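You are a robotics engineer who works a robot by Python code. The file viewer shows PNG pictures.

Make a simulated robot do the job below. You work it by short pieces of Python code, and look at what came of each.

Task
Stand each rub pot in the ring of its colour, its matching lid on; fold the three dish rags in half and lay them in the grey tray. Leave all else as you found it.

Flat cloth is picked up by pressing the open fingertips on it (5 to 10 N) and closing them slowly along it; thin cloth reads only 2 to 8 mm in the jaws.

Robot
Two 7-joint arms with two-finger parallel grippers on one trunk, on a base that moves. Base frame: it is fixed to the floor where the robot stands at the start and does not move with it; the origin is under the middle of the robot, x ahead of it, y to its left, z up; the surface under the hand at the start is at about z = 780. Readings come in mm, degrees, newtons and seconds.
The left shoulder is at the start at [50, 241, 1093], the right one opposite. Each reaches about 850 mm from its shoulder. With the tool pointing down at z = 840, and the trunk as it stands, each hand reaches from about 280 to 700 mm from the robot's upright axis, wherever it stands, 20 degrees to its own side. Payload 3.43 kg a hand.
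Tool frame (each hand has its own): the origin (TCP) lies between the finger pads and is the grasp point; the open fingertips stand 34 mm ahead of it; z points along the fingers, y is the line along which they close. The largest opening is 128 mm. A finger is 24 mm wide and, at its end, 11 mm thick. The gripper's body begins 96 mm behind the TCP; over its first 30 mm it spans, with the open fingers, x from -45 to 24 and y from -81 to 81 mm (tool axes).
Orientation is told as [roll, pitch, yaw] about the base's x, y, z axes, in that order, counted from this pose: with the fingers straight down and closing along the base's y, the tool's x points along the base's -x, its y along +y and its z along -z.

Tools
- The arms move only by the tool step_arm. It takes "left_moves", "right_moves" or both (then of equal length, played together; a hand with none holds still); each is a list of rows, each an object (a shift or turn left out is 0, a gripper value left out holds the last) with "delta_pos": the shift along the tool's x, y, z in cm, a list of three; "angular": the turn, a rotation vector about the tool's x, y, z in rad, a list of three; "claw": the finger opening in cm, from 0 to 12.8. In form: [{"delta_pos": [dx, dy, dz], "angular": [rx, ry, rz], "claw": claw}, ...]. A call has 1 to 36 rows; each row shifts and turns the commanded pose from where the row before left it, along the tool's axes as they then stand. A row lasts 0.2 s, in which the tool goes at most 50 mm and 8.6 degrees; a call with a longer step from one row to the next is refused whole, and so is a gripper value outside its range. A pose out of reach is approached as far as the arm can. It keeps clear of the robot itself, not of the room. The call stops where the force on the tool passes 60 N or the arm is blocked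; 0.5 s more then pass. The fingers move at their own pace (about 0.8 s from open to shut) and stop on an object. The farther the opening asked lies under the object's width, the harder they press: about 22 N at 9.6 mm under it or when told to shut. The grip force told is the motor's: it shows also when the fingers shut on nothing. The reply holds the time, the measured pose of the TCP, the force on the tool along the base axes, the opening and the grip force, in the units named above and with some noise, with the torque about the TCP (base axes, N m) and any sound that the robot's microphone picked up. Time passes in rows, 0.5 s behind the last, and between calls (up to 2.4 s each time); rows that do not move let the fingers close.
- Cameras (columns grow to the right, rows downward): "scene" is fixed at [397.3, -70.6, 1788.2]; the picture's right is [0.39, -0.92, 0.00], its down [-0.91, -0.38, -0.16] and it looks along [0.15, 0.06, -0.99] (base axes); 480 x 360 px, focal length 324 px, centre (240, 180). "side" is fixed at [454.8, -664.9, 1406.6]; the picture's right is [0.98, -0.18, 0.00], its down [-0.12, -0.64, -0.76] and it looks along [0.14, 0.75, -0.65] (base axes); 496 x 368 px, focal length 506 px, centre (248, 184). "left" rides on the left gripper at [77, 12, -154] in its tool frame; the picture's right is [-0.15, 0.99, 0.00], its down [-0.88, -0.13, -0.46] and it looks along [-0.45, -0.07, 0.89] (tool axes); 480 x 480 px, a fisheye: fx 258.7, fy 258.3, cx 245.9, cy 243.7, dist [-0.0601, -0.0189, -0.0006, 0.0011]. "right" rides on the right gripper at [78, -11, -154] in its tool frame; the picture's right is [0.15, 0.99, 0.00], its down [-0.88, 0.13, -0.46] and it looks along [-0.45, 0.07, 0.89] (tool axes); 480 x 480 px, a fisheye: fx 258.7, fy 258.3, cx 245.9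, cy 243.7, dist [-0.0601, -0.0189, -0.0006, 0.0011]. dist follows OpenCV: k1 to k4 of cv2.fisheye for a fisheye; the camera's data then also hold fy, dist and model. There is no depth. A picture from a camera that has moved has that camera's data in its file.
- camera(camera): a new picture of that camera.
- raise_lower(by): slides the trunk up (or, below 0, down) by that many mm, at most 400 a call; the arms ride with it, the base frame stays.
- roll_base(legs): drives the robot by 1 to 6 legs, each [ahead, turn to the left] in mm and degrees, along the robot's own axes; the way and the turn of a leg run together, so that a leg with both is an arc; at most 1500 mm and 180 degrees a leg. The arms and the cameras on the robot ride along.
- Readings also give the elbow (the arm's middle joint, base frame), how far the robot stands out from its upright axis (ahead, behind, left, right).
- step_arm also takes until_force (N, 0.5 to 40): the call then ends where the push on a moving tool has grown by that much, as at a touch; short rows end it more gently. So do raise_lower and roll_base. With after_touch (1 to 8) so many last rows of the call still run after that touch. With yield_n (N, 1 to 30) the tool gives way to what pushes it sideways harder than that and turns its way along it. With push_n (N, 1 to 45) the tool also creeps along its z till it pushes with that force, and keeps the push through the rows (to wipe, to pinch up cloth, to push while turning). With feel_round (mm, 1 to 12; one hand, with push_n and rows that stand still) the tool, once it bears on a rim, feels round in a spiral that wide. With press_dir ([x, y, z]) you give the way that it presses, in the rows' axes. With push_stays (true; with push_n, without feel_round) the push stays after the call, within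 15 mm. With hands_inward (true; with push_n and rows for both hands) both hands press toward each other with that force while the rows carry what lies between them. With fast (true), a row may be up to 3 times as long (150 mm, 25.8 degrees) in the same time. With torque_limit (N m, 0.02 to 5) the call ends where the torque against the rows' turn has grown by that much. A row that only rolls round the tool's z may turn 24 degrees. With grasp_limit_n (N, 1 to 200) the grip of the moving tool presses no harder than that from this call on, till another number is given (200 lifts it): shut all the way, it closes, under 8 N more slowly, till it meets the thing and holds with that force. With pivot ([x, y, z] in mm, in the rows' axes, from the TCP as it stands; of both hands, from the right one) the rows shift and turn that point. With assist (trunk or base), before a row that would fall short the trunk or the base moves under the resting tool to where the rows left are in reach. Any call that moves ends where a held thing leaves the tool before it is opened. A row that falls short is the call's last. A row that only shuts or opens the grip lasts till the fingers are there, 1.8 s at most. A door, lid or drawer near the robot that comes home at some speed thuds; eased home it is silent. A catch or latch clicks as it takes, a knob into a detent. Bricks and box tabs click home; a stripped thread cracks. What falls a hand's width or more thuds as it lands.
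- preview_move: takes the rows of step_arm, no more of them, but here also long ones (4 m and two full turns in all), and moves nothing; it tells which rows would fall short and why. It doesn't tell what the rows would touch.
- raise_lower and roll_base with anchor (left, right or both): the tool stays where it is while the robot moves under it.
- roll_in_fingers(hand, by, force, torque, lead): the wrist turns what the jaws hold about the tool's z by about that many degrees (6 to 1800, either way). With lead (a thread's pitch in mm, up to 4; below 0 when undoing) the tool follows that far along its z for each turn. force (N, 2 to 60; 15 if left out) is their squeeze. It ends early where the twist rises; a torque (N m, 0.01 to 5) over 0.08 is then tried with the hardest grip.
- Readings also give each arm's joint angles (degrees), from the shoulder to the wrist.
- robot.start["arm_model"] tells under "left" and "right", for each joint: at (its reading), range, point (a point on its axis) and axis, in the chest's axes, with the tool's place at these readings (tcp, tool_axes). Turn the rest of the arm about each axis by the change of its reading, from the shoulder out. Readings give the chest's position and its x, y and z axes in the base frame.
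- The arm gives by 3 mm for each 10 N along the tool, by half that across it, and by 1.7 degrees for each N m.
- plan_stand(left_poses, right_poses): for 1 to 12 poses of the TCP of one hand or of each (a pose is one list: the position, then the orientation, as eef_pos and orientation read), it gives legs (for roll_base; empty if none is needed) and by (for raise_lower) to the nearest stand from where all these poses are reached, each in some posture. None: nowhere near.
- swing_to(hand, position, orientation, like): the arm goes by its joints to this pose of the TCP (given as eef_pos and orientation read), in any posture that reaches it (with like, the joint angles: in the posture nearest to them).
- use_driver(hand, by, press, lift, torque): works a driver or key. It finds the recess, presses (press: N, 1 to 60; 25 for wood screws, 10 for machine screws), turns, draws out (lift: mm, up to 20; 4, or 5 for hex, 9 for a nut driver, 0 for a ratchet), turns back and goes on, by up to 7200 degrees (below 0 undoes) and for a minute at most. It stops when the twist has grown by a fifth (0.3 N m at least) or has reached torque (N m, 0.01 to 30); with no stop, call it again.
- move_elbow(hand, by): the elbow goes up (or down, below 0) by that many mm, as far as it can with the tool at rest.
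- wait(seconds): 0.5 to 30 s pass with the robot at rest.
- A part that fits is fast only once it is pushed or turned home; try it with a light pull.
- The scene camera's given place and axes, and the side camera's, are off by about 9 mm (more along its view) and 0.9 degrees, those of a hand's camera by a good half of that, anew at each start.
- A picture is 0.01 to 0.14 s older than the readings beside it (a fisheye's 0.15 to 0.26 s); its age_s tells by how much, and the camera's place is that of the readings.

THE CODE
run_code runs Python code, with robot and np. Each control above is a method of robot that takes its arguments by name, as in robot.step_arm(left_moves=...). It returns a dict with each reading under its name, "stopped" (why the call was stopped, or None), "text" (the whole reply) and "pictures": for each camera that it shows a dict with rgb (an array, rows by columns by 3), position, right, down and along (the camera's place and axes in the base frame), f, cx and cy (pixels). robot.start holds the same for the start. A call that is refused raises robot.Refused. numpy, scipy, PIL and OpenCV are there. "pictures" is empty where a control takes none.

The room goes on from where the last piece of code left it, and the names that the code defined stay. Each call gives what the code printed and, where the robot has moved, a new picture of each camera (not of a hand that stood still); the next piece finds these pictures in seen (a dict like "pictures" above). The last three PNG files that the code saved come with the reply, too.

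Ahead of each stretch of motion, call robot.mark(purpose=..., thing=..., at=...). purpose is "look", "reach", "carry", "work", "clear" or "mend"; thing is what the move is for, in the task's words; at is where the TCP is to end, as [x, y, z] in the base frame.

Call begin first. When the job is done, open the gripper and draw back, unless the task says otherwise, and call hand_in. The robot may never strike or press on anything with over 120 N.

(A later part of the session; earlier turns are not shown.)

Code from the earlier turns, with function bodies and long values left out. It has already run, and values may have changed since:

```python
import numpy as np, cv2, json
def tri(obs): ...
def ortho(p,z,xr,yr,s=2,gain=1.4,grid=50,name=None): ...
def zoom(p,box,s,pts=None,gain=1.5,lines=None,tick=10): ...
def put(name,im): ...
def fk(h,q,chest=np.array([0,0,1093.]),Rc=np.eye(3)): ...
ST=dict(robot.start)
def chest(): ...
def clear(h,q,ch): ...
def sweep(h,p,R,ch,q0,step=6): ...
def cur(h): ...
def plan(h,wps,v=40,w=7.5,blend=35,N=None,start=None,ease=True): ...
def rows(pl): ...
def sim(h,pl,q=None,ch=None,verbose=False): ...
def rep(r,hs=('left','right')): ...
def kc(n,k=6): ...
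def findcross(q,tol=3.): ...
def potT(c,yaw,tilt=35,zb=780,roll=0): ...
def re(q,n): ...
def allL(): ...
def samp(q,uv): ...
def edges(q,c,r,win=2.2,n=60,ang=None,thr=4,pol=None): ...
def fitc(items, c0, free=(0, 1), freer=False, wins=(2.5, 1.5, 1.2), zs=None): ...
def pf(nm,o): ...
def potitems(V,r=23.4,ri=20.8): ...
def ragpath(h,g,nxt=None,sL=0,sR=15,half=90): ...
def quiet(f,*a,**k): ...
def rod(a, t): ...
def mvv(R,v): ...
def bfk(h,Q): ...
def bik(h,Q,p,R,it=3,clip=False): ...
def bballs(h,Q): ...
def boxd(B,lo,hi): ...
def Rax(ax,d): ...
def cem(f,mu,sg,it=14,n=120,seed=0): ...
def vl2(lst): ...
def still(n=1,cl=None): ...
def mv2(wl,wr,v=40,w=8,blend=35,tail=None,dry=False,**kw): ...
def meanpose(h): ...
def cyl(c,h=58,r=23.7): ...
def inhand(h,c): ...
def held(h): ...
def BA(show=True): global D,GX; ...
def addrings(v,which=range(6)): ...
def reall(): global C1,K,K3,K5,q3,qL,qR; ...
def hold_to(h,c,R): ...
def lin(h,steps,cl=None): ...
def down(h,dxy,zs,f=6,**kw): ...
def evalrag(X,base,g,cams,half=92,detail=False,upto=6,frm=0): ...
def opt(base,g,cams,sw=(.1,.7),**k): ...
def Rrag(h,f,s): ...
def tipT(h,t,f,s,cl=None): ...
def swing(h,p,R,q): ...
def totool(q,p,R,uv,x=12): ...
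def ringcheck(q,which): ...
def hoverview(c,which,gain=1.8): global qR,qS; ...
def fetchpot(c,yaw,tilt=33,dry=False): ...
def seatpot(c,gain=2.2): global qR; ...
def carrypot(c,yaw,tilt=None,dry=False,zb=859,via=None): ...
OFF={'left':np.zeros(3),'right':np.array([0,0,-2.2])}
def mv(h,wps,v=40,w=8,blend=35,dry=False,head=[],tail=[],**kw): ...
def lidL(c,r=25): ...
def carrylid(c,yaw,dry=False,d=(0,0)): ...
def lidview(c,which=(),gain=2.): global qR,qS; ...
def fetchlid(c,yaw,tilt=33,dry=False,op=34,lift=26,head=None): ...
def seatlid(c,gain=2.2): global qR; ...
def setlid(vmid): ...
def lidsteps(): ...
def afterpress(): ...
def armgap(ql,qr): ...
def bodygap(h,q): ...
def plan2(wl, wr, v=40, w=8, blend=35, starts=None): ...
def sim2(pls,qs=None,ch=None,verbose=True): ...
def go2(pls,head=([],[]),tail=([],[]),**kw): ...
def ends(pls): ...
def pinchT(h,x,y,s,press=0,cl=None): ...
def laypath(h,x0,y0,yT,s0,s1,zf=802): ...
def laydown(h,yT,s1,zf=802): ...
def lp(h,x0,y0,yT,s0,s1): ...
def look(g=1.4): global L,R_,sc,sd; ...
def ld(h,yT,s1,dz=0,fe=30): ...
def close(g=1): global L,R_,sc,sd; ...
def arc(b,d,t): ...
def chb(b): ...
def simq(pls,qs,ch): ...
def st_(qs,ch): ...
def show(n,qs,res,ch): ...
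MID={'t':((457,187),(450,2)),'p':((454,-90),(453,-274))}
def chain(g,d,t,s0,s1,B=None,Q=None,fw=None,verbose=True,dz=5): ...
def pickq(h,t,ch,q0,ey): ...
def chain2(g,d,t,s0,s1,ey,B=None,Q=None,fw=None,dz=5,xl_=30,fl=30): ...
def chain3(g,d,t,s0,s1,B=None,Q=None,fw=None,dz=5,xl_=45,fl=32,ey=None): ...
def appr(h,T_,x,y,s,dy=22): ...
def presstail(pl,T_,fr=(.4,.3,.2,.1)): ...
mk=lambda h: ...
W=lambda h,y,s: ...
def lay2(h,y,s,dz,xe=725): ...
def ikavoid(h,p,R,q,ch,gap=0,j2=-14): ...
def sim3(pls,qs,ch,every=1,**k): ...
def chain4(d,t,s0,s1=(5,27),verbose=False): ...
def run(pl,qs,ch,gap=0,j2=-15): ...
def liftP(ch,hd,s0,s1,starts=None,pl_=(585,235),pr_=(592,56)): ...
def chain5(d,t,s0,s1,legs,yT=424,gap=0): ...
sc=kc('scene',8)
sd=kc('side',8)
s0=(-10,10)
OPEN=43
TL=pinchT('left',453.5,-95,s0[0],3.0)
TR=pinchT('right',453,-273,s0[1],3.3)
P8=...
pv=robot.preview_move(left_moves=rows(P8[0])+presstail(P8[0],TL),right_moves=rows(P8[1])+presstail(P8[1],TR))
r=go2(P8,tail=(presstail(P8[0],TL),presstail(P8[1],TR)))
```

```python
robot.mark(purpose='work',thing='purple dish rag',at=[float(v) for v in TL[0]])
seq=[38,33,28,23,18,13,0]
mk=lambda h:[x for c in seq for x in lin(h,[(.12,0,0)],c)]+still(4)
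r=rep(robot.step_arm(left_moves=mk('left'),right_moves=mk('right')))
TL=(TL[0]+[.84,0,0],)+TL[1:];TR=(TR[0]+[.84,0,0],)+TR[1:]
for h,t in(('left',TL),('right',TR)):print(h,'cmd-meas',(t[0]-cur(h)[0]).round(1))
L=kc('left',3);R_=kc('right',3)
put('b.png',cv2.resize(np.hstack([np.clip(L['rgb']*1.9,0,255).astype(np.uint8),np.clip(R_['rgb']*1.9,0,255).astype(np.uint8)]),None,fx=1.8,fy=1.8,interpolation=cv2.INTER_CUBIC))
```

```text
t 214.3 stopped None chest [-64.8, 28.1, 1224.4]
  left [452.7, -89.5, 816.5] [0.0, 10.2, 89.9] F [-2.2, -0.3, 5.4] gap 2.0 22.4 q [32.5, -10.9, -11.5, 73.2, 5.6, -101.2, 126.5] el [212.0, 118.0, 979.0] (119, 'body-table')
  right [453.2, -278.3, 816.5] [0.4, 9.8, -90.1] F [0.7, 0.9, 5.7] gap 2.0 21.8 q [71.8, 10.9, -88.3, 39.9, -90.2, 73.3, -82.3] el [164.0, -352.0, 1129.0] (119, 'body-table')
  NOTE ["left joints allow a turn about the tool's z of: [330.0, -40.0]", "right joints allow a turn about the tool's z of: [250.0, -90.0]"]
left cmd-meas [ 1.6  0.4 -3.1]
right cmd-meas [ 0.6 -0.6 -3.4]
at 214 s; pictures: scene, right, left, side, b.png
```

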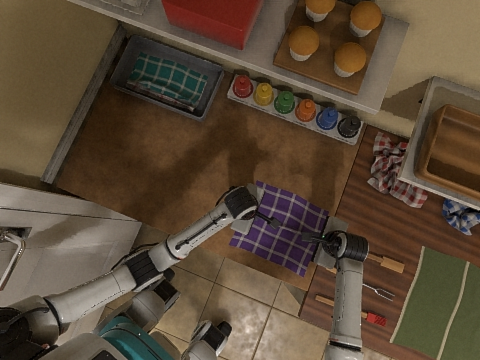

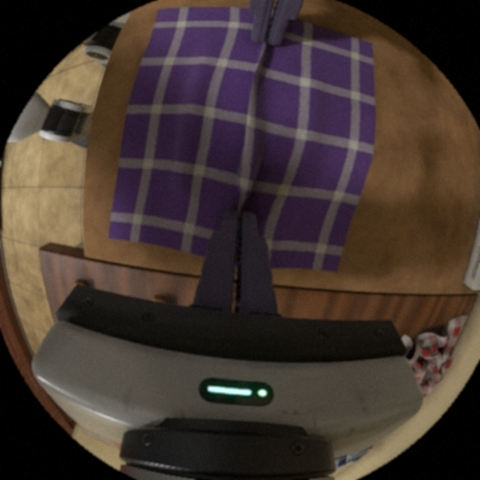

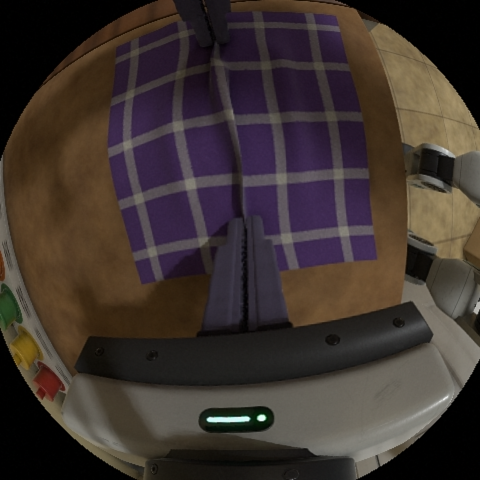

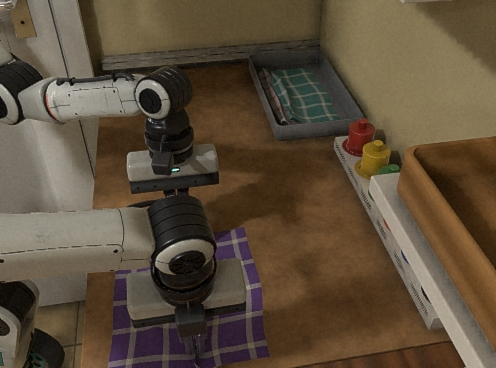

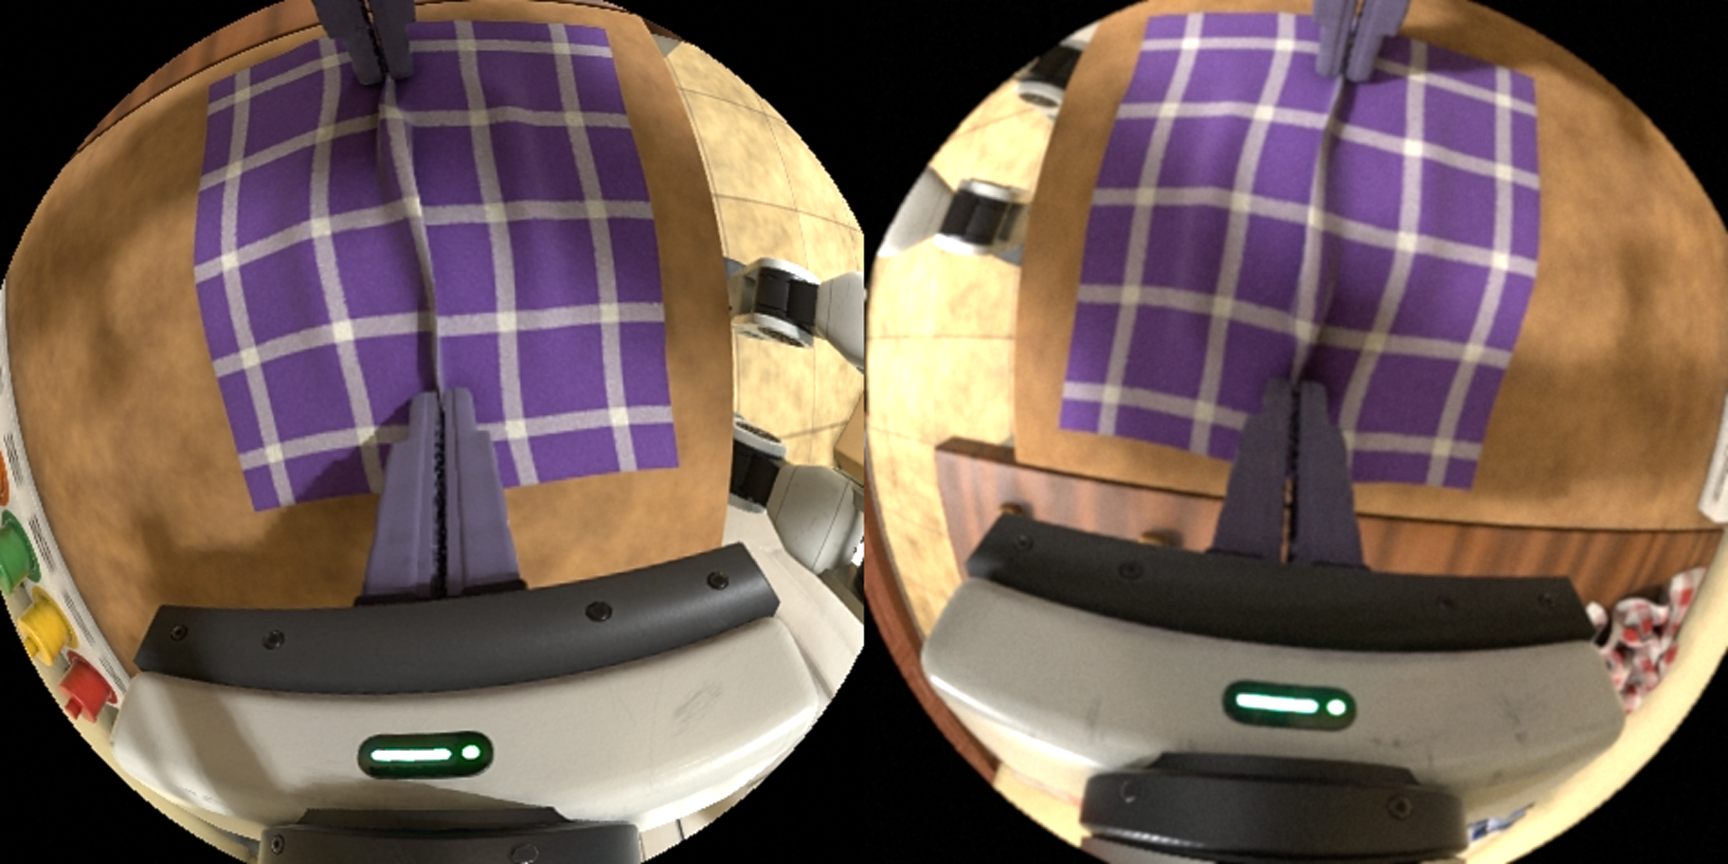

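```python
OFF['left']=TL[0]-cur('left')[0];OFF['right']=TR[0]-cur('right')[0]
MID['p']=((453,-95),(453,-273));s1=(6,25)
ch=chest();Bp=tuple(ST['robot x, y, heading'])
P9=liftP(ch,Bp[2],s0,s1,pl_=(585,232),pr_=(594,55))
qs=sim3(P9,(ST['left_joint angles'],ST['right_joint angles']),ch,gap=5)
print([round(np.linalg.norm(a[0]+34*a[1][:,2]-b[0]-34*b[1][:,2]),1) for a,b in zip(P9[0][1],P9[1][1])])
def ret(qs,Bp,legs,yT=422,s1=s1,dz=10):
    Bt=Bp;cm=[]
    for l in legs:
        for k in range(5):
            Bt=arc(Bt,l[0]/5,l[1]/5);cm.append(min(clear('left',qs[0],chb(Bt)),clear('right',qs[1],chb(Bt))))
            print('      ',np.round(Bt),[(p+34*R[:,2]).round() for p,R in st_(qs,chb(Bt))],cm[-1])
    ch=chb(Bt);st=st_(qs,ch)
    pl=plan2(lay2('left',yT,s1[0],dz),lay2('right',yT-177,s1[1],dz),starts=st);q2,res=run(pl,qs,ch);show('lay  ',q2,res,ch)
ret(qs,Bp,[[160,0],[44,32]])
```

```text
[457. -94. 789.] L [  32  -11  -12   75    5 -101  126] [211. 121. 977.] (122, 'body-table') 21 R [ 72  13 -88  44 -91  72 -80] [ 158. -362. 1131.] (122, 'body-table') 148 33 0
[464. -91. 807.] L [  31  -10  -14   80    3 -102  127] [207. 124. 973.] (136, 'body-table') 19 R [ 73  18 -89  54 -93  69 -75] [ 147. -384. 1138.] (136, 'body-table') 160 33 0
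[473. -86. 832.] L [  30   -9  -16   87    1 -103  127] [204. 129. 970.] (147, 'elbow-table') 19 R [ 75  22 -89  64 -95  66 -70] [ 135. -405. 1148.] (139, 'body-shelfR') 172 32 0
[484. -75. 854.] L [  29   -8  -17   92    0 -104  126] [206. 138. 967.] (144, 'elbow-table') 23 R [ 76  25 -89  72 -99  63 -63] [ 127. -417. 1155.] (136, 'body-shelfR') 179 31 0
[496. -57. 870.] L [  29   -5  -17   96    1 -104  123] [211. 150. 965.] (140, 'elbow-table') 31 R [  77   25  -89   77 -102   61  -56] [ 126. -419. 1160.] (140, 'body-shelfR') 181 31 0
[508. -38. 884.] L [  29   -2  -16   99    2 -105  120] [216. 164. 964.] (137, 'elbow-table') 41 R [  78   25  -89   80 -106   60  -49] [ 129. -418. 1164.] (148, 'body-shelfR') 180 31 0
[520. -19. 898.] L [  29    0  -15  102    3 -105  117] [221. 179. 963.] (134, 'elbow-table') 52 R [  78   24  -89   84 -111   59  -42] [ 133. -414. 1167.] (158, 'body-shelfR') 178 30 0
[533.  -0. 912.] L [  29    3  -14  105    5 -104  114] [227. 193. 964.] (133, 'elbow-table') 63 R [  79   23  -89   86 -115   59  -34] [ 138. -409. 1169.] (171, 'body-shelfR') 176 31 0
[545.  19. 926.] L [  29    6  -12  107    7 -104  110] [231. 208. 965.] (126, 'upper-handle') 74 R [  80   21  -89   89 -120   59  -27] [ 144. -402. 1171.] (185, 'body-shelfR') 172 31 0
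[555.  35. 938.] L [  29    9  -11  108    8 -103  108] [235. 221. 966.] (116, 'elbow-handle') 84 R [  80   19  -89   90 -124   60  -22] [ 150. -394. 1172.] (199, 'body-shelfR') 168 32 0
[562.  45. 946.] L [  29   10  -10  109    9 -102  106] [237. 229. 967.] (109, 'elbow-handle') 90 R [  80   18  -89   91 -127   60  -18] [ 154. -389. 1173.] (208, 'body-shelf') 166 33 0
[564.  49. 949.] L [  29   11   -9  110   10 -102  105] [238. 233. 967.] (106, 'elbow-handle') 92 R [  80   18  -89   91 -128   61  -17] [ 155. -386. 1173.] (208, 'body-shelf') 165 33 0
[np.float64(177.8), np.float64(177.3), np.float64(176.5), np.float64(175.6), np.float64(175.4), np.float64(175.2), np.float64(175.2), np.float64(175.5), np.float64(176.0), np.float64(176.6), np.float64(177.0), np.float64(177.2)]
       [-32.  17. -20.] [array([597.,  37., 948.]), array([ 546., -133.,  948.])] (123, 'body-shelf')
       [ -2.   6. -20.] [array([627.,  26., 948.]), array([ 576., -144.,  948.])] (100, 'body-shelf')
       [ 29.  -5. -20.] [array([657.,  15., 948.]), array([ 606., -154.,  948.])] (81, 'body-shelf')
       [ 59. -16. -20.] [array([687.,   4., 948.]), array([ 636., -165.,  948.])] (67, 'body-shelf')
       [ 89. -27. -20.] [array([717.,  -6., 948.]), array([ 666., -176.,  948.])] (60, 'wrist-shelf')
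       [ 97. -29. -13.] [array([720.,  61., 948.]), array([ 687., -113.,  948.])] (61, 'body-shelf')
       [106. -31.  -7.] [array([714., 128., 948.]), array([702., -49., 948.])] (62, 'body-shelf')
       [115. -31.  -1.] [array([702., 195., 948.]), array([709.,  17., 948.])] (64, 'body-shelf')
       [123. -31.   6.] [array([682., 259., 948.]), array([709.,  84., 948.])] (60, 'wrist-shelf')
       [132. -30.  12.] [array([655., 321., 948.]), array([701., 150., 948.])] (56, 'wrist-shelf')
   lay   L [ 40  16 -11  65  18 -76  82] [ 316.  340. 1008.] R [  67   -8  -88   46 -128   46  -19] [ 492. -133. 1105.] {'cl': (28, 'elbow-frame'), 'cr': (48, 'body-back'), 'jl': 15, 'jr': 9, 'ar': 32, 'e': 0}
at 214 s; pictures: none, as the robot has not moved
```

```python
robot.mark(purpose='work',thing='purple dish rag',at=[float(v) for v in P9[0][1][-1][0]])
r=go2(P9,tail=(still(1),still(1)))
sd=kc('side',6);L=kc('left',4);R_=kc('right',4)
put('a.png',np.hstack([zoom(sd,(170,70,290,240),5,gain=1.7),zoom(R_,(150,40,290,260),850/220,gain=1.9)[:850],zoom(L,(190,0,330,260),850/260,gain=2.2)[:850]]))
qs=(np.array(ST['left_joint angles']),np.array(ST['right_joint angles']));Bp=tuple(ST['robot x, y, heading'])
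ret(qs,Bp,[[150,0],[54,32]])
```

```text
t 217.3 stopped None chest [-63.8, 27.8, 1225.4]
  left [544.7, 54.8, 977.0] [-34.9, 1.1, 72.1] F [-1.7, 1.5, -0.1] gap 2.0 22.0 q [29.1, 10.6, -9.9, 110.1, 9.5, -102.2, 105.2] el [239.0, 232.0, 968.0] (107, 'elbow-handle')
  right [492.0, -125.6, 976.3] [35.9, 14.3, -96.7] F [-2.6, 0.0, 0.6] gap 2.0 21.9 q [79.1, 17.5, -87.7, 91.1, -128.2, 61.6, -17.6] el [155.0, -386.0, 1169.0] (207, 'body-shelf')
  NOTE ["left joints allow a turn about the tool's z of: [330.0, -90.0]", "right joints allow a turn about the tool's z of: [230.0, -190.0]"]
   left tip [563.   48.3 949.1] err [-1.2 -0.6  0.6]
   right tip [ 512.6 -121.2  949.6] err [-0.  -0.2  1.1]
       [-34.  17. -20.] [array([593.,  37., 949.]), array([ 543., -131.,  949.])] (125, 'elbow-table')
       [ -5.   7. -20.] [array([622.,  27., 949.]), array([ 571., -141.,  949.])] (104, 'body-shelf')
       [ 23.  -3. -20.] [array([650.,  17., 949.]), array([ 599., -152.,  949.])] (85, 'body-shelf')
       [ 51. -13. -20.] [array([678.,   7., 949.]), array([ 627., -162.,  949.])] (70, 'body-shelf')
       [ 79. -23. -20.] [array([706.,  -4., 949.]), array([ 655., -172.,  949.])] (62, 'body-shelf')
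       [ 90. -26. -13.] [array([710.,  63., 949.]), array([ 679., -110.,  949.])] (61, 'body-shelf')
       [100. -28.  -7.] [array([707., 130., 949.]), array([695., -46., 949.])] (62, 'body-shelf')
       [111. -29.  -1.] [array([697., 196., 949.]), array([704.,  20., 949.])] (65, 'body-shelf')
       [122. -29.   6.] [array([679., 260., 949.]), array([706.,  86., 949.])] (61, 'wrist-shelf')
       [133. -27.  12.] [array([654., 322., 949.]), array([700., 152., 949.])] (55, 'wrist-shelf')
   lay   L [ 40  16 -11  66  18 -77  83] [ 315.  342. 1007.] R [  66   -7  -87   47 -129   46  -19] [ 493. -134. 1103.] {'cl': (26, 'elbow-frame'), 'cr': (48, 'body-back'), 'jl': 15, 'jr': 10, 'ar': 30, 'e': 0}
at 219 s; pictures: scene, right, left, side, a.png
```

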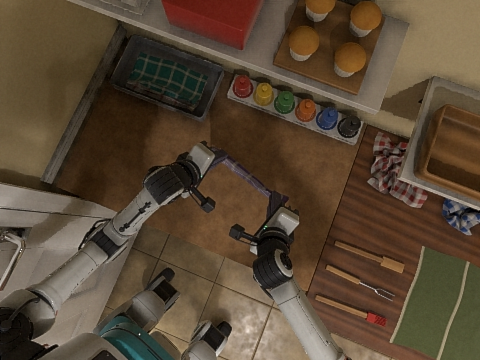

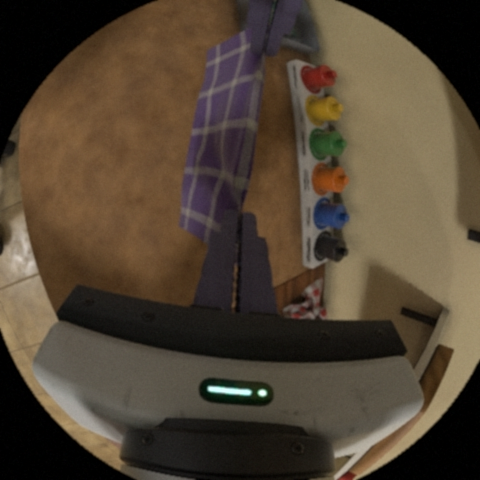

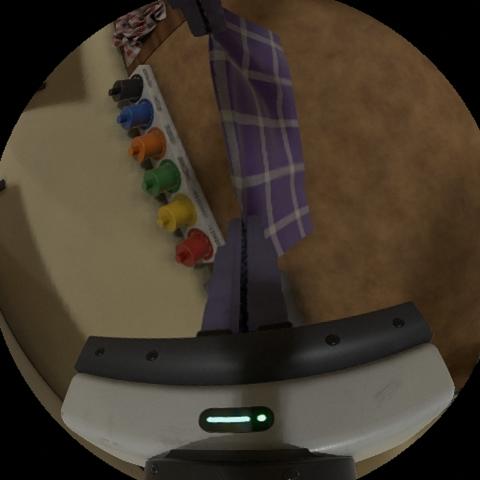

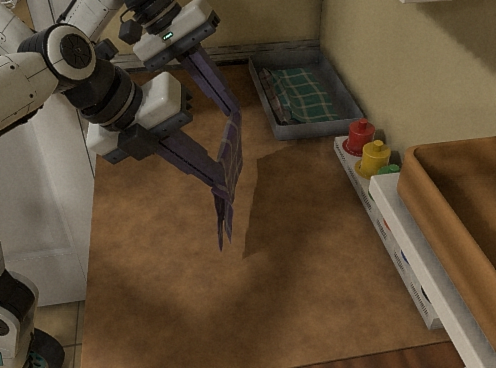

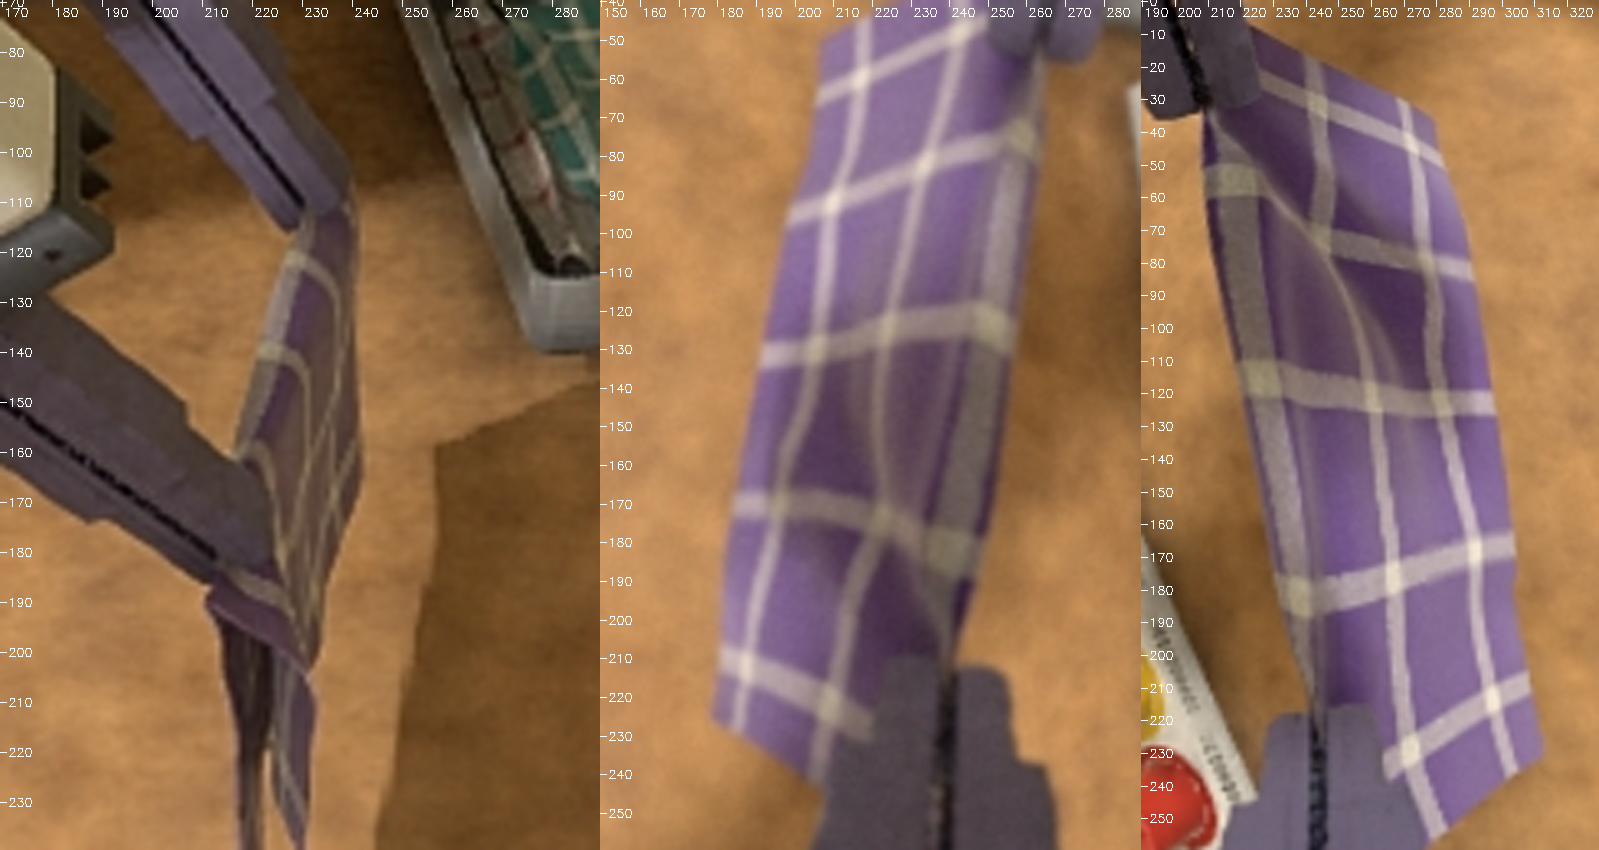

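```python
sc=kc('scene',8);sd=kc('side',8)
print('near right',tri([(R_,(179,224.5)),(L,(279,35.5)),(sd,(220.5,251))]))
print('near left',tri([(R_,(207,48)),(L,(312,232))]))
print('teal ridge',tri([(sd,(278.5,80.5)),(sc,(148.5,83.3))]),tri([(sd,(283.7,92.3)),(sc,(163,87.5))]))
print('teal flat',tri([(sd,(299,96)),(sc,(169.3,80.7))]),tri([(sd,(317.7,93))," "][:1]+[(sc,(174,67))]))
put('a.png',zoom(sd,(195,170,255,265),9,gain=2))
for legs,yT,sl in(([[150,0],[54,32]],420,10),([[110,0],[92,31]],420,10),([[170,0],[36,33]],418,10)):
    Bt=Bp
    for l in legs:Bt=arc(Bt,*l)
    ch=chb(Bt);st=st_(qs,ch);print(np.round(Bt))
    pl=plan2(lay2('left',yT,sl,10,730),lay2('right',yT-177,25,10,730),starts=st);q2,res=run(pl,qs,ch);show('lay  ',q2,res,ch)
```

```text
near right (array([ 509.14602691, -143.16837895,  821.3486319 ]), [array([0.1, 1.1]), array([-0.,  1.]), array([-0.5, -0.1])])
near left (array([565.93001442,  97.63801949, 840.65701   ]), [array([1., 0.]), array([ 1.1, -0.2])])
teal ridge (array([722.51193662, 387.58929575, 803.26082647]), [array([-0.3,  0.1]), array([ 0.1, -0.2])]) (array([725.98769953, 338.8105389 , 799.33262938]), [array([ 0.5, -0.2]), array([-0.2,  0.4])])
teal flat (array([760.81963966, 333.72269575, 788.25675264]), [array([ 0., -0.]), array([-0.,  0.])]) (array([809.32875339, 338.59680258, 788.96950899]), [array([ 0.7, -0.2]), array([-0.2,  0.5])])
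[133. -27.  12.]
   lay   L [ 40  14 -14  66  13 -76  86] [ 319.  335. 1006.] R [  66   -8  -87   46 -128   46  -21] [ 493. -134. 1103.] {'cl': (31, 'elbow-frame'), 'cr': (48, 'body-back'), 'jl': 15, 'jr': 11, 'ar': 25, 'e': 0}
[132. -17.  11.]
   lay   L [ 39  15 -13  68  12 -77  88] [ 319.  342. 1001.] R [  66   -7  -87   48 -128   46  -21] [ 492. -133. 1103.] {'cl': (24, 'elbow-frame'), 'cr': (49, 'body-back'), 'jl': 15, 'jr': 12, 'ar': 26, 'e': 0}
[134. -32.  13.]
   lay   L [ 41  14 -14  64  13 -76  86] [ 319.  330. 1009.] R [  66   -6  -87   47 -129   46  -19] [ 498. -138. 1103.] {'cl': (35, 'elbow-frame'), 'cr': (48, 'body-back'), 'jl': 15, 'jr': 13, 'ar': 25, 'e': 0}
at 219 s; pictures: a.png
```

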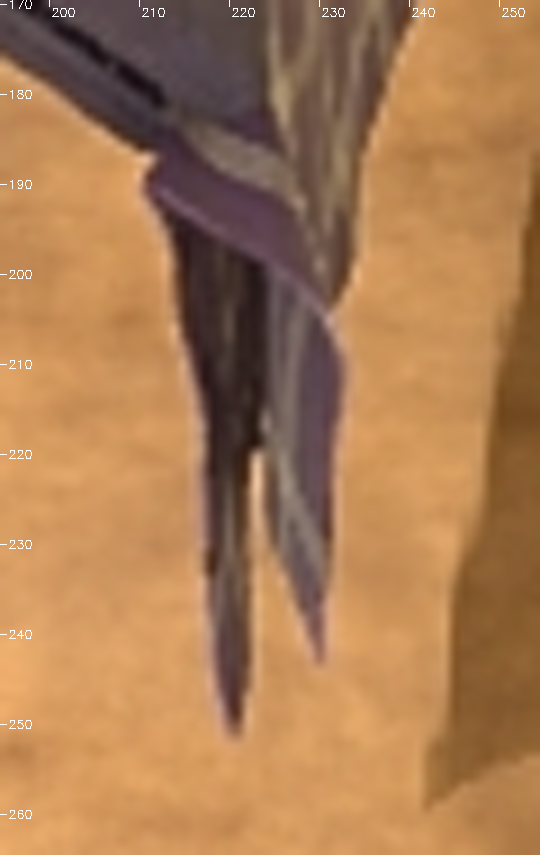

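```python
ch=chest();p,R=cur('left')
sw_=sweep('left',p,R,ch,qs[0],2)
for o in sorted(sw_[:24],key=lambda o:o[1][1])[::2]:
    print(fk('left',o[1],*ch)[0][3].round(1),o[1].round(),bodygap('left',o[1]))
def lay3(h,y,s,xe=722):
    return [tipT(h,(765,y,953),43,s)+(35,),tipT(h,(830,y,930),46,s)+(12,),tipT(h,(838,y,911),46,s)+(6,),tipT(h,(800,y,882),42,s)+(20,),tipT(h,(755,y,842),36,s)+(20,),tipT(h,(xe,y,816),30,s)]
for j2 in(10.6,2,-3):
    ql=min(sw_[:24],key=lambda o:abs(o[1][1]-j2))[1]
    for legs in([[197,30]],[[110,0],[92,31]]):
        Bt=Bp
        for l in legs:Bt=arc(Bt,*l)
        ch2=chb(Bt);st=st_((ql,qs[1]),ch2);print(j2,np.round(Bt))
        pl=plan2(lay3('left',416,1),lay3('right',239,20),starts=st);q2,res=run(pl,(ql,qs[1]),ch2);show('lay  ',q2,res,ch2)
```

```text
[193.8 115.9 970.4] [  29.  -14.    8.  110.  -13. -101.   80.] (7, 'up3')
[197.2 125.9 967.6] [  28.  -12.    7.  110.  -11. -102.   82.] (12, 'up3')
[200.5 136.  965.1] [  28.  -10.    5.  110.   -9. -102.   84.] (18, 'up3')
[204.4 146.  963.4] [  28.   -8.    4.  110.   -7. -103.   86.] (25, 'up3')
[208.3 156.5 962.1] [  28.   -5.    2.  110.   -5. -103.   88.] (32, 'up3')
[211.9 166.7 961.1] [  28.   -3.    0.  110.   -3. -103.   91.] (40, 'up3')
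[216.2 176.7 961. ] [  28.   -1.   -1.  110.   -1. -103.   93.] (47, 'up3')
[220.  187.4 961. ] [  28.    1.   -3.  110.    1. -103.   95.] (55, 'up3')
[224.3 197.3 961.9] [  28.    3.   -4.  110.    3. -103.   97.] (64, 'up3')
[228.5 207.3 963.1] [  28.    5.   -6.  110.    4. -103.  100.] (72, 'up3')
[232.4 217.3 964.6] [  29.    7.   -8.  110.    6. -103.  102.] (80, 'up3')
[236.6 227.2 966.7] [  29.   10.   -9.  110.    8. -102.  104.] (88, 'up3')
10.6 [132.  11.  10.]
   lay   L [ 32  17  -9  76  22 -76  84] [296. 374. 983.] R [  67   -3  -91   58 -137   52  -10] [ 496. -129. 1102.] {'cl': (-6, 'elbow-frame'), 'cr': (46, 'wrist-shelf'), 'jl': 16, 'jr': 16, 'ar': 30, 'e': 0}
10.6 [132. -17.  11.]
   lay   L [ 35  18  -8  72  24 -75  81] [297. 356. 992.] R [  67   -8  -90   51 -136   51  -11] [ 490. -126. 1104.] {'cl': (11, 'elbow-frame'), 'cr': (45, 'wrist-shelf'), 'jl': 15, 'jr': 10, 'ar': 30, 'e': 0}
2 [132.  11.  10.]
   lay   L [ 32  10   1  76  14 -79  77] [304. 341. 975.] R [  67   -3  -91   58 -137   52  -10] [ 496. -129. 1102.] {'cl': (27, 'elbow-frame'), 'cr': (46, 'wrist-shelf'), 'jl': 14, 'jr': 16, 'ar': 30, 'e': 0}
2 [132. -17.  11.]
   lay   L [ 34  11   2  72  16 -77  74] [306. 325. 984.] R [  67   -8  -90   51 -136   51  -11] [ 490. -126. 1104.] {'cl': (42, 'wrist-shelf'), 'cr': (45, 'wrist-shelf'), 'jl': 14, 'jr': 10, 'ar': 29, 'e': 0}
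-3 [132.  11.  10.]
   lay   L [ 32   6   6  76  10 -80  73] [310. 322. 974.] R [  67   -3  -91   58 -137   52  -10] [ 496. -129. 1102.] {'cl': (44, 'wrist-shelf'), 'cr': (46, 'wrist-shelf'), 'jl': 14, 'jr': 16, 'ar': 30, 'e': 0}
-3 [132. -17.  11.]
   lay   L [ 34   7   7  72  12 -78  70] [313. 308. 982.] R [  67   -8  -90   51 -136   51  -11] [ 490. -126. 1104.] {'cl': (42, 'wrist-shelf'), 'cr': (45, 'wrist-shelf'), 'jl': 14, 'jr': 10, 'ar': 30, 'e': 0}
at 219 s; pictures: none, as the robot has not moved
```

```python
robot.mark(purpose='carry',thing='purple dish rag',at=[702,415,845])
r=rep(robot.move_elbow(hand='left',by=-10))
qs=(np.array(ST['left_joint angles']),np.array(ST['right_joint angles']));Bp=tuple(ST['robot x, y, heading'])
for legs in([[197,30]],[[70,0],[130,31]],[[110,0],[92,31]]):
    Bt=Bp
    for l in legs:Bt=arc(Bt,*l)
    ch2=chb(Bt);st=st_(qs,ch2);print(np.round(Bt))
    pl=plan2(lay3('left',416,1),lay3('right',239,20),starts=st);q2,res=run(pl,qs,ch2);show('lay  ',q2,res,ch2)
```

```text
t 219.6 stopped None chest [-63.9, 27.9, 1224.7]
  left [544.4, 54.8, 976.8] [-34.9, 1.2, 72.1] F [-2.2, 1.7, -0.1] gap 2.0 22.1 q [28.4, 5.4, -5.9, 110.1, 4.7, -103.0, 99.7] el [228.0, 208.0, 962.0] (126, 'upper-handle')
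  right [491.8, -125.5, 976.2] [35.9, 14.3, -96.7] F [-2.4, 0.5, 1.0] gap 2.0 22.2 q [79.2, 17.6, -87.7, 91.1, -128.1, 61.7, -17.7] el [155.0, -386.0, 1169.0] (207, 'body-shelf')
[132.  11.  10.]
   lay   L [ 32  12  -2  76  17 -78  80] [301. 352. 977.] R [  67   -3  -91   58 -137   52  -10] [ 496. -129. 1102.] {'cl': (16, 'elbow-frame'), 'cr': (46, 'wrist-shelf'), 'jl': 14, 'jr': 16, 'ar': 30, 'e': 0}
[132.  -6.  11.]
   lay   L [ 34  13  -2  73  18 -77  78] [302. 342. 983.] R [  67   -6  -90   54 -137   52  -10] [ 494. -128. 1103.] {'cl': (26, 'elbow-frame'), 'cr': (46, 'wrist-shelf'), 'jl': 14, 'jr': 14, 'ar': 30, 'e': 0}
[132. -17.  11.]
   lay   L [ 34  13  -2  72  19 -77  76] [303. 336. 986.] R [  67   -8  -90   51 -136   51  -11] [ 490. -126. 1104.] {'cl': (32, 'elbow-frame'), 'cr': (45, 'wrist-shelf'), 'jl': 14, 'jr': 10, 'ar': 30, 'e': 0}
at 220 s; pictures: scene, side
```

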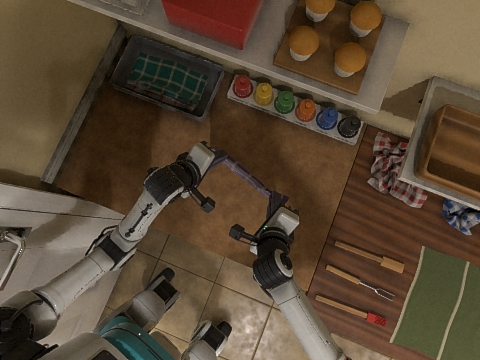

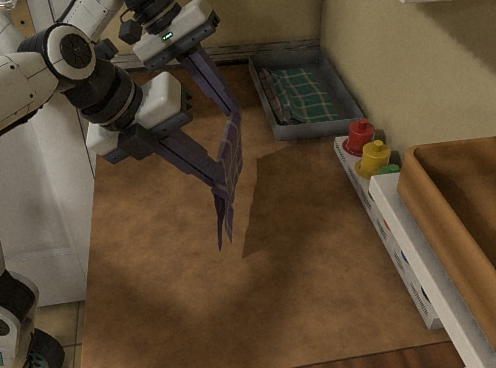

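```python
legs=[[148,0],[53,32.5]]
Bt=Bp
for l in legs:Bt=arc(Bt,*l)
print(np.round(Bt))
r=rep(robot.roll_base(legs=legs));print(r['robot x, y, heading'])
for h in('left','right'):
    p,R=cur(h);print(h,(p+34*R[:,2]).round(1))
def lay3(h,y,s,xe=720):
    return [tipT(h,(762,y,954),43,s)+(35,),tipT(h,(830,y,932),46,s)+(12,),tipT(h,(839,y,911),46,s)+(6,),tipT(h,(800,y,882),42,s)+(20,),tipT(h,(755,y,842),35,s)+(20,),tipT(h,(xe,y,816),26,s)]
s1=(2,21)
P10=plan2(lay3('left',420,s1[0]),lay3('right',243,s1[1]),v=18)
q2=sim3(P10,(ST['left_joint angles'],ST['right_joint angles']),chest())
pv=robot.preview_move(left_moves=rows(P10[0]),right_moves=rows(P10[1]));print(pv['text'])
look()
```

```text
[130. -26.  13.]
t 222.6 stopped None chest [127.2, -26.0, 1224.7]
  left [625.7, 323.8, 977.2] [-34.9, 1.4, 104.6] F [-2.0, -1.5, -0.7] gap 2.0 21.6 q [28.4, 5.4, -5.8, 110.1, 4.9, -103.0, 99.7] el [277.0, 283.0, 963.0] (83, 'elbow-handle')
  right [678.6, 143.4, 975.9] [35.9, 14.4, -64.2] F [-2.0, -0.7, 0.1] gap 2.0 22.2 q [79.1, 17.6, -87.7, 91.1, -128.1, 61.6, -17.7] el [535.0, -257.0, 1169.0] (60, 'wrist-shelf')
[125.1, -28.7, 12.7]
left [644.7 328.  949.3]
right [693.6 158.2 949.2]
[649. 332. 950.] L [  29    6   -5  109    6 -102   99] [278. 285. 964.] (82, 'elbow-handle') 74 R [  79   17  -88   90 -129   62  -17] [ 535. -253. 1168.] (60, 'wrist-shelf') 163 31 0
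[660. 340. 950.] L [  30    6   -5  107    7 -100   97] [281. 290. 967.] (78, 'elbow-frame') 78 R [  79   15  -88   88 -130   62  -16] [ 535. -245. 1167.] (60, 'wrist-shelf') 159 31 0
[673. 351. 950.] L [ 31   7  -4 104   9 -97  95] [286. 297. 972.] (71, 'elbow-frame') 84 R [  79   13  -88   86 -132   61  -14] [ 534. -232. 1166.] (59, 'wrist-shelf') 154 30 0
[687. 361. 951.] L [ 33   8  -3 100  10 -94  93] [290. 304. 977.] (64, 'elbow-frame') 90 R [  79   11  -88   83 -134   61  -13] [ 533. -220. 1165.] (59, 'wrist-shelf') 148 30 0
[701. 372. 952.] L [ 34   9  -2  97  12 -91  90] [295. 310. 982.] (58, 'elbow-frame') 96 R [  79    8  -88   79 -135   61  -11] [ 531. -207. 1164.] (58, 'wrist-shelf') 143 30 0
[715. 383. 952.] L [ 36  10  -2  93  14 -89  87] [300. 316. 989.] (52, 'elbow-frame') 102 R [  79    6  -88   76 -137   61  -10] [ 529. -193. 1164.] (58, 'wrist-shelf') 137 30 0
[729. 394. 953.] L [ 37  11  -1  89  16 -86  85] [305. 322. 995.] (46, 'elbow-frame') 108 R [  78    3  -88   73 -138   61   -9] [ 526. -181. 1163.] (58, 'wrist-shelf') 132 32 0
[743. 404. 953.] L [ 39  12  -1  85  17 -83  82] [ 311.  328. 1003.] (41, 'elbow-frame') 113 R [  78    1  -89   69 -140   60   -8] [ 522. -167. 1162.] (57, 'wrist-shelf') 126 33 0
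[758. 412. 952.] L [ 41  12  -1  80  19 -79  79] [ 318.  332. 1011.] (38, 'elbow-frame') 118 R [  78   -2  -89   64 -141   58   -8] [ 518. -153. 1161.] (54, 'wrist-shelf') 121 33 0
[775. 418. 949.] L [ 44  12  -1  75  19 -76  77] [ 326.  333. 1019.] (39, 'elbow-frame') 121 R [  78   -4  -89   59 -142   56   -9] [ 513. -142. 1160.] (50, 'wrist-shelf') 116 33 0
[791. 420. 944.] L [ 46  12  -1  70  19 -72  76] [ 335.  331. 1027.] (42, 'elbow-frame') 122 R [  77   -6  -89   54 -142   53  -10] [ 509. -133. 1158.] (47, 'wrist-shelf') 112 33 0
[808. 420. 939.] L [ 48  11  -2  64  19 -68  75] [ 344.  329. 1035.] (42, 'wrist-shelf') 123 R [  77   -8  -89   48 -141   50  -13] [ 505. -125. 1156.] (45, 'wrist-shelf') 108 33 0
[825. 420. 933.] L [ 50  10  -2  58  19 -64  74] [ 353.  326. 1045.] (41, 'wrist-shelf') 125 R [  76  -10  -89   41 -140   46  -16] [ 499. -113. 1154.] (46, 'wrist-shelf') 103 33 0
[835. 420. 920.] L [ 52   9  -2  53  19 -60  73] [ 359.  324. 1051.] (49, 'wrist-shelf') 125 R [  75  -13  -89   34 -139   42  -19] [ 491. -101. 1149.] (56, 'wrist-shelf') 97 33 0
[831. 420. 905.] L [ 51   9  -2  52  19 -59  72] [ 356.  323. 1047.] (55, 'box-wallL') 124 R [  74  -13  -89   33 -139   41  -19] [ 487.  -98. 1143.] (60, 'body-back') 94 33 0
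[816. 420. 894.] L [ 48  10  -2  55  19 -61  73] [ 347.  324. 1037.] (54, 'elbow-frame') 121 R [  73  -12  -90   37 -140   43  -17] [ 490. -106. 1138.] (71, 'body-back') 96 33 0
[802. 420. 883.] L [ 46  10  -2  58  19 -63  73] [ 339.  325. 1028.] (50, 'elbow-frame') 119 R [  72  -11  -90   40 -140   45  -15] [ 492. -111. 1133.] (81, 'body-back') 97 33 0
[788. 420. 871.] L [ 44  11  -2  60  19 -66  74] [ 331.  326. 1020.] (47, 'elbow-frame') 117 R [  71  -10  -90   42 -140   46  -14] [ 492. -115. 1128.] (91, 'body-back') 97 33 0
[774. 420. 859.] L [ 43  11  -3  62  19 -68  74] [ 325.  327. 1015.] (44, 'elbow-frame') 116 R [  70   -9  -90   44 -139   47  -13] [ 491. -118. 1123.] (99, 'body-back') 97 33 0
[760. 420. 847.] L [ 41  11  -3  63  18 -70  75] [ 320.  327. 1010.] (42, 'elbow-frame') 115 R [  69   -9  -90   45 -138   48  -13] [ 490. -120. 1118.] (107, 'body-back') 96 33 0
[745. 420. 835.] L [ 41  12  -3  64  18 -72  75] [ 317.  329. 1008.] (41, 'elbow-frame') 115 R [  68   -9  -89   46 -136   49  -14] [ 489. -121. 1114.] (111, 'body-table') 95 33 0
[732. 420. 824.] L [ 41  12  -4  63  17 -75  75] [ 316.  330. 1008.] (40, 'elbow-frame') 116 R [  68   -9  -88   46 -133   50  -16] [ 488. -121. 1110.] (108, 'body-table') 94 33 0
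[723. 420. 818.] L [ 41  12  -4  63  17 -77  76] [ 316.  330. 1008.] (39, 'elbow-frame') 116 R [  67   -9  -87   45 -131   50  -17] [ 486. -120. 1108.] (106, 'body-table') 93 33 0
[720. 420. 816.] L [ 41  12  -4  63  17 -78  76] [ 316.  331. 1008.] (39, 'elbow-frame') 117 R [  67   -9  -87   45 -130   51  -18] [ 486. -120. 1108.] (105, 'body-table') 93 33 0
every row is in reach
at 224 s; pictures: scene, right, left, side, a.png, b.png
```

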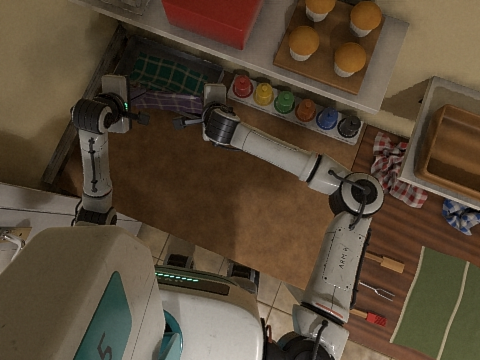

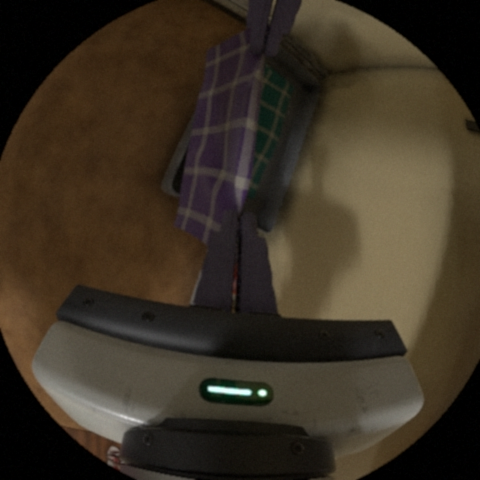

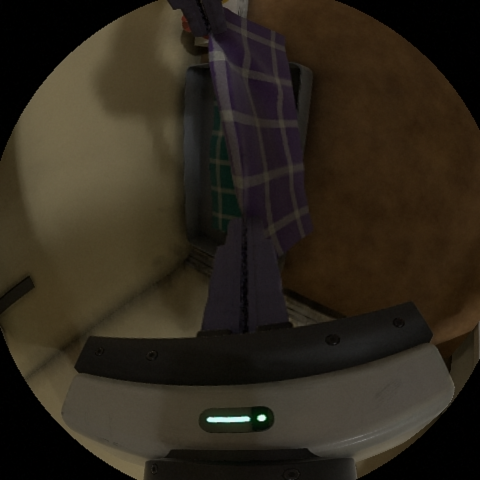

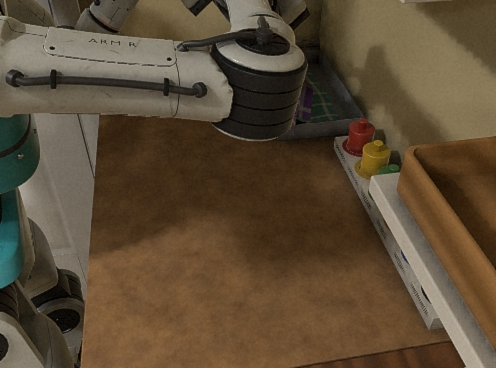

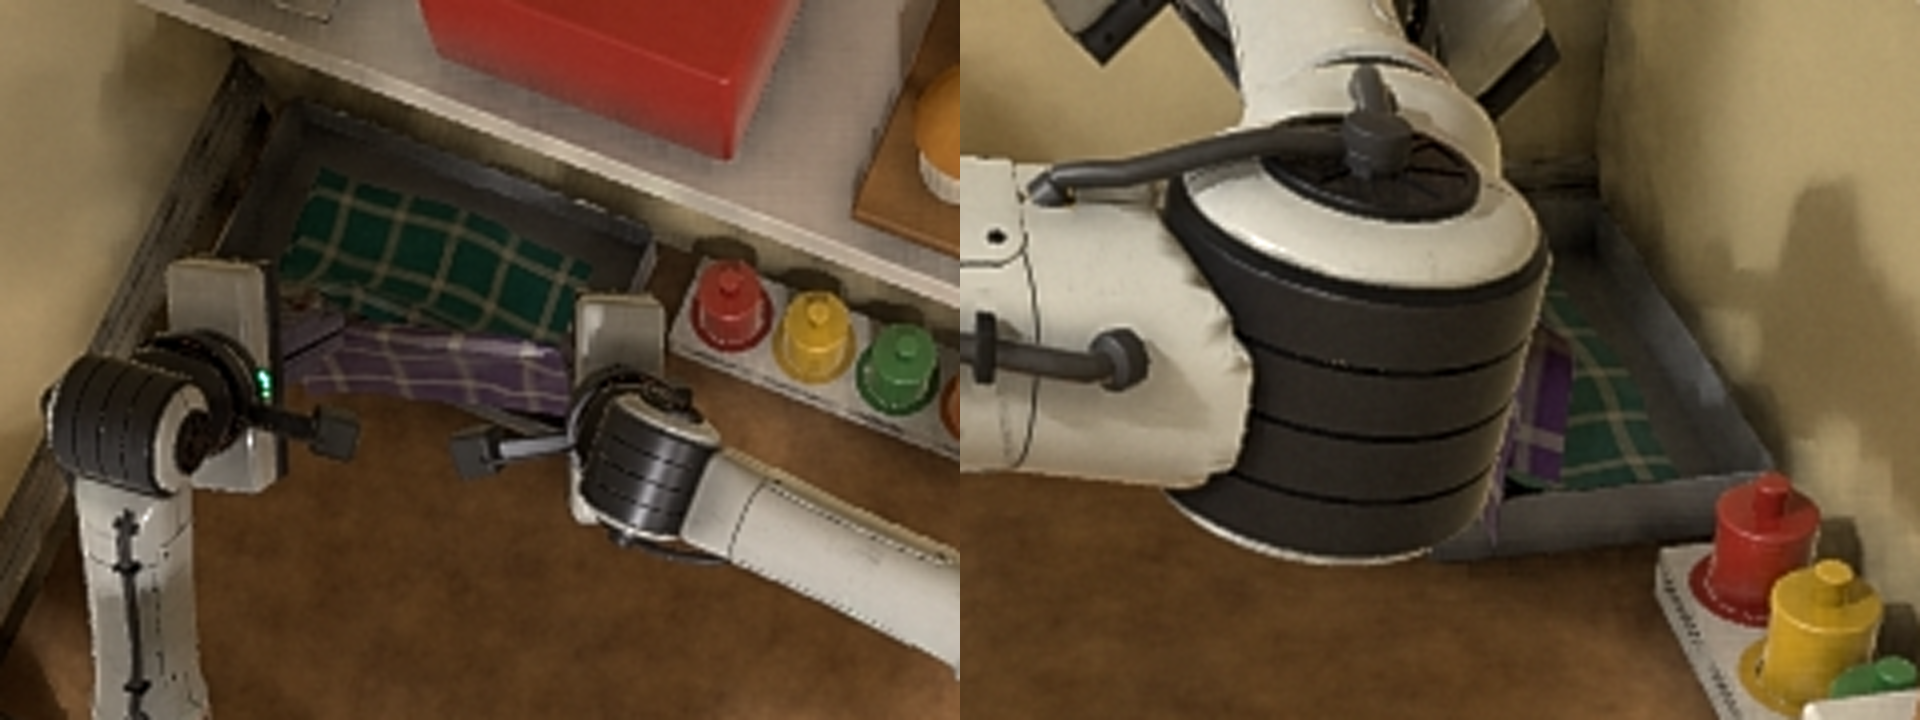

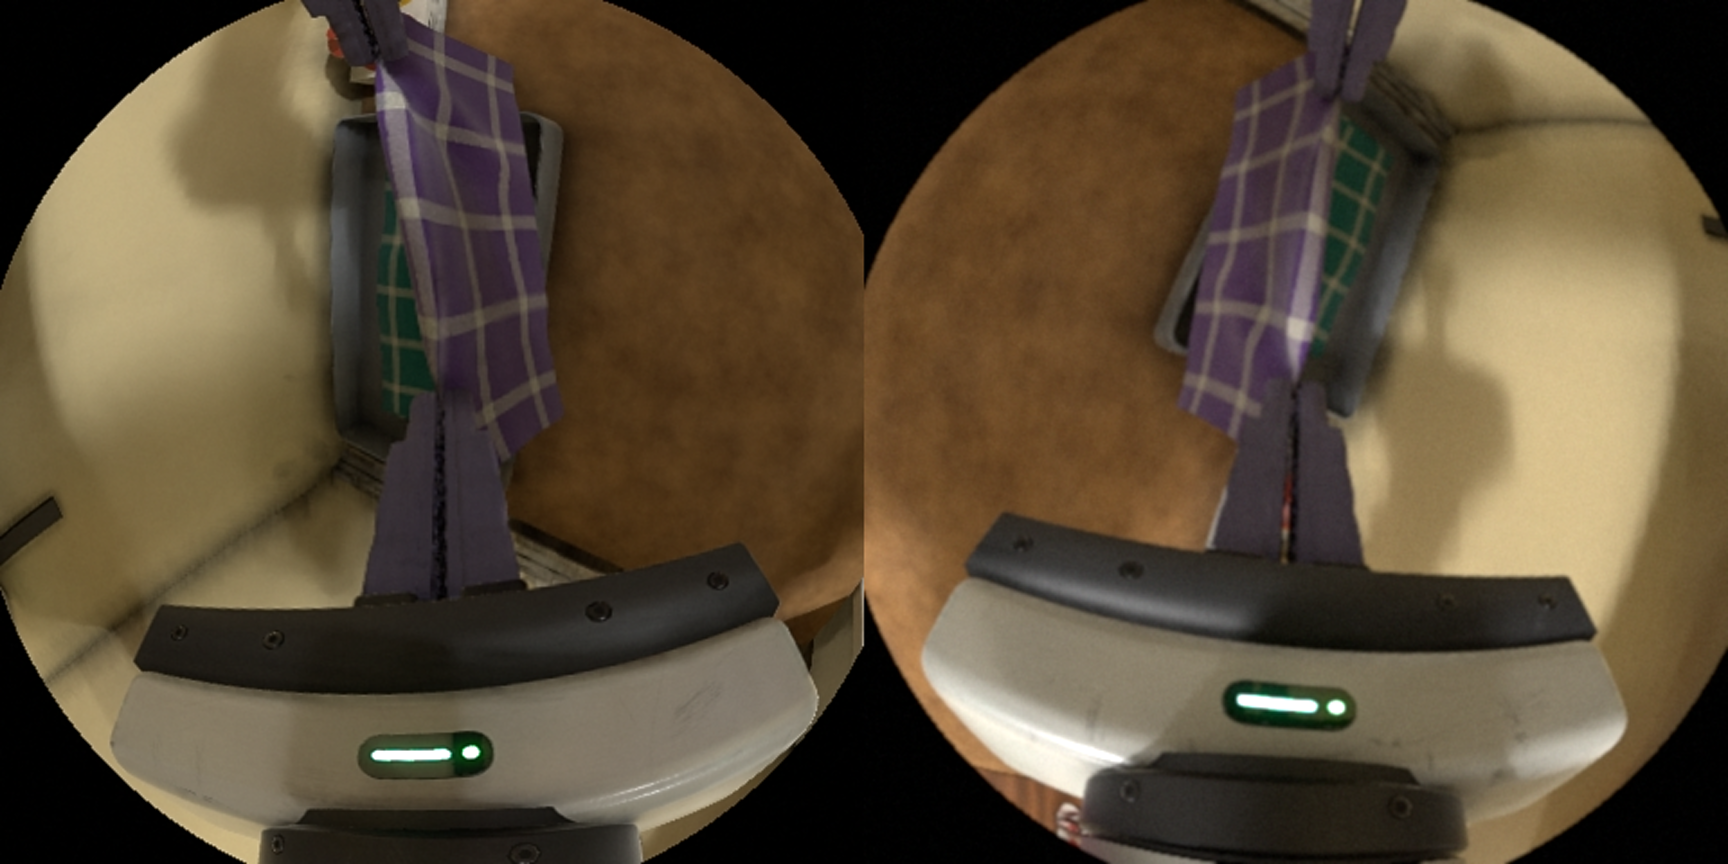

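```python
P10=plan2(lay3('left',420,s1[0],712),lay3('right',243,s1[1],712),v=17)
q2,res=run(P10,(ST['left_joint angles'],ST['right_joint angles']),chest());show('lay',q2,res,chest())
robot.mark(purpose='carry',thing='purple dish rag',at=[float(v) for v in P10[0][1][-1][0]])
r=go2(P10,tail=(still(2),still(2)))
close()
```

```text
lay L [ 39  13  -4  66  17 -79  76] [ 309.  331. 1003.] R [  67   -8  -88   48 -131   52  -15] [ 488. -125. 1106.] {'cl': (37, 'elbow-frame'), 'cr': (45, 'wrist-shelf'), 'jl': 13, 'jr': 9, 'ar': 30, 'e': 0}
t 229.1 stopped None chest [127.4, -25.5, 1224.5]
  left [696.8, 419.7, 846.1] [-26.0, -1.7, 91.0] F [-0.3, -1.6, 0.2] gap 2.0 22.2 q [39.1, 12.7, -3.6, 65.6, 17.1, -78.8, 75.9] el [309.0, 332.0, 1002.0] (37, 'elbow-frame')
  right [697.6, 231.4, 844.3] [27.4, 18.9, -80.4] F [-0.7, -1.4, 0.5] gap 2.0 21.8 q [67.0, -8.3, -87.7, 48.1, -130.7, 51.5, -15.5] el [488.0, -124.0, 1106.0] (105, 'body-table')
  NOTE ["left joints allow a turn about the tool's z of: [270.0, -130.0]", "right joints allow a turn about the tool's z of: [160.0, -160.0]"]
   left tip [711.7 420.9 815.6] err [-0.3  0.9 -0.4]
   right tip [711.4 243.7 815.7] err [-0.5  0.6 -0.2]
at 229 s; pictures: scene, right, left, side, a.png, b.png
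```

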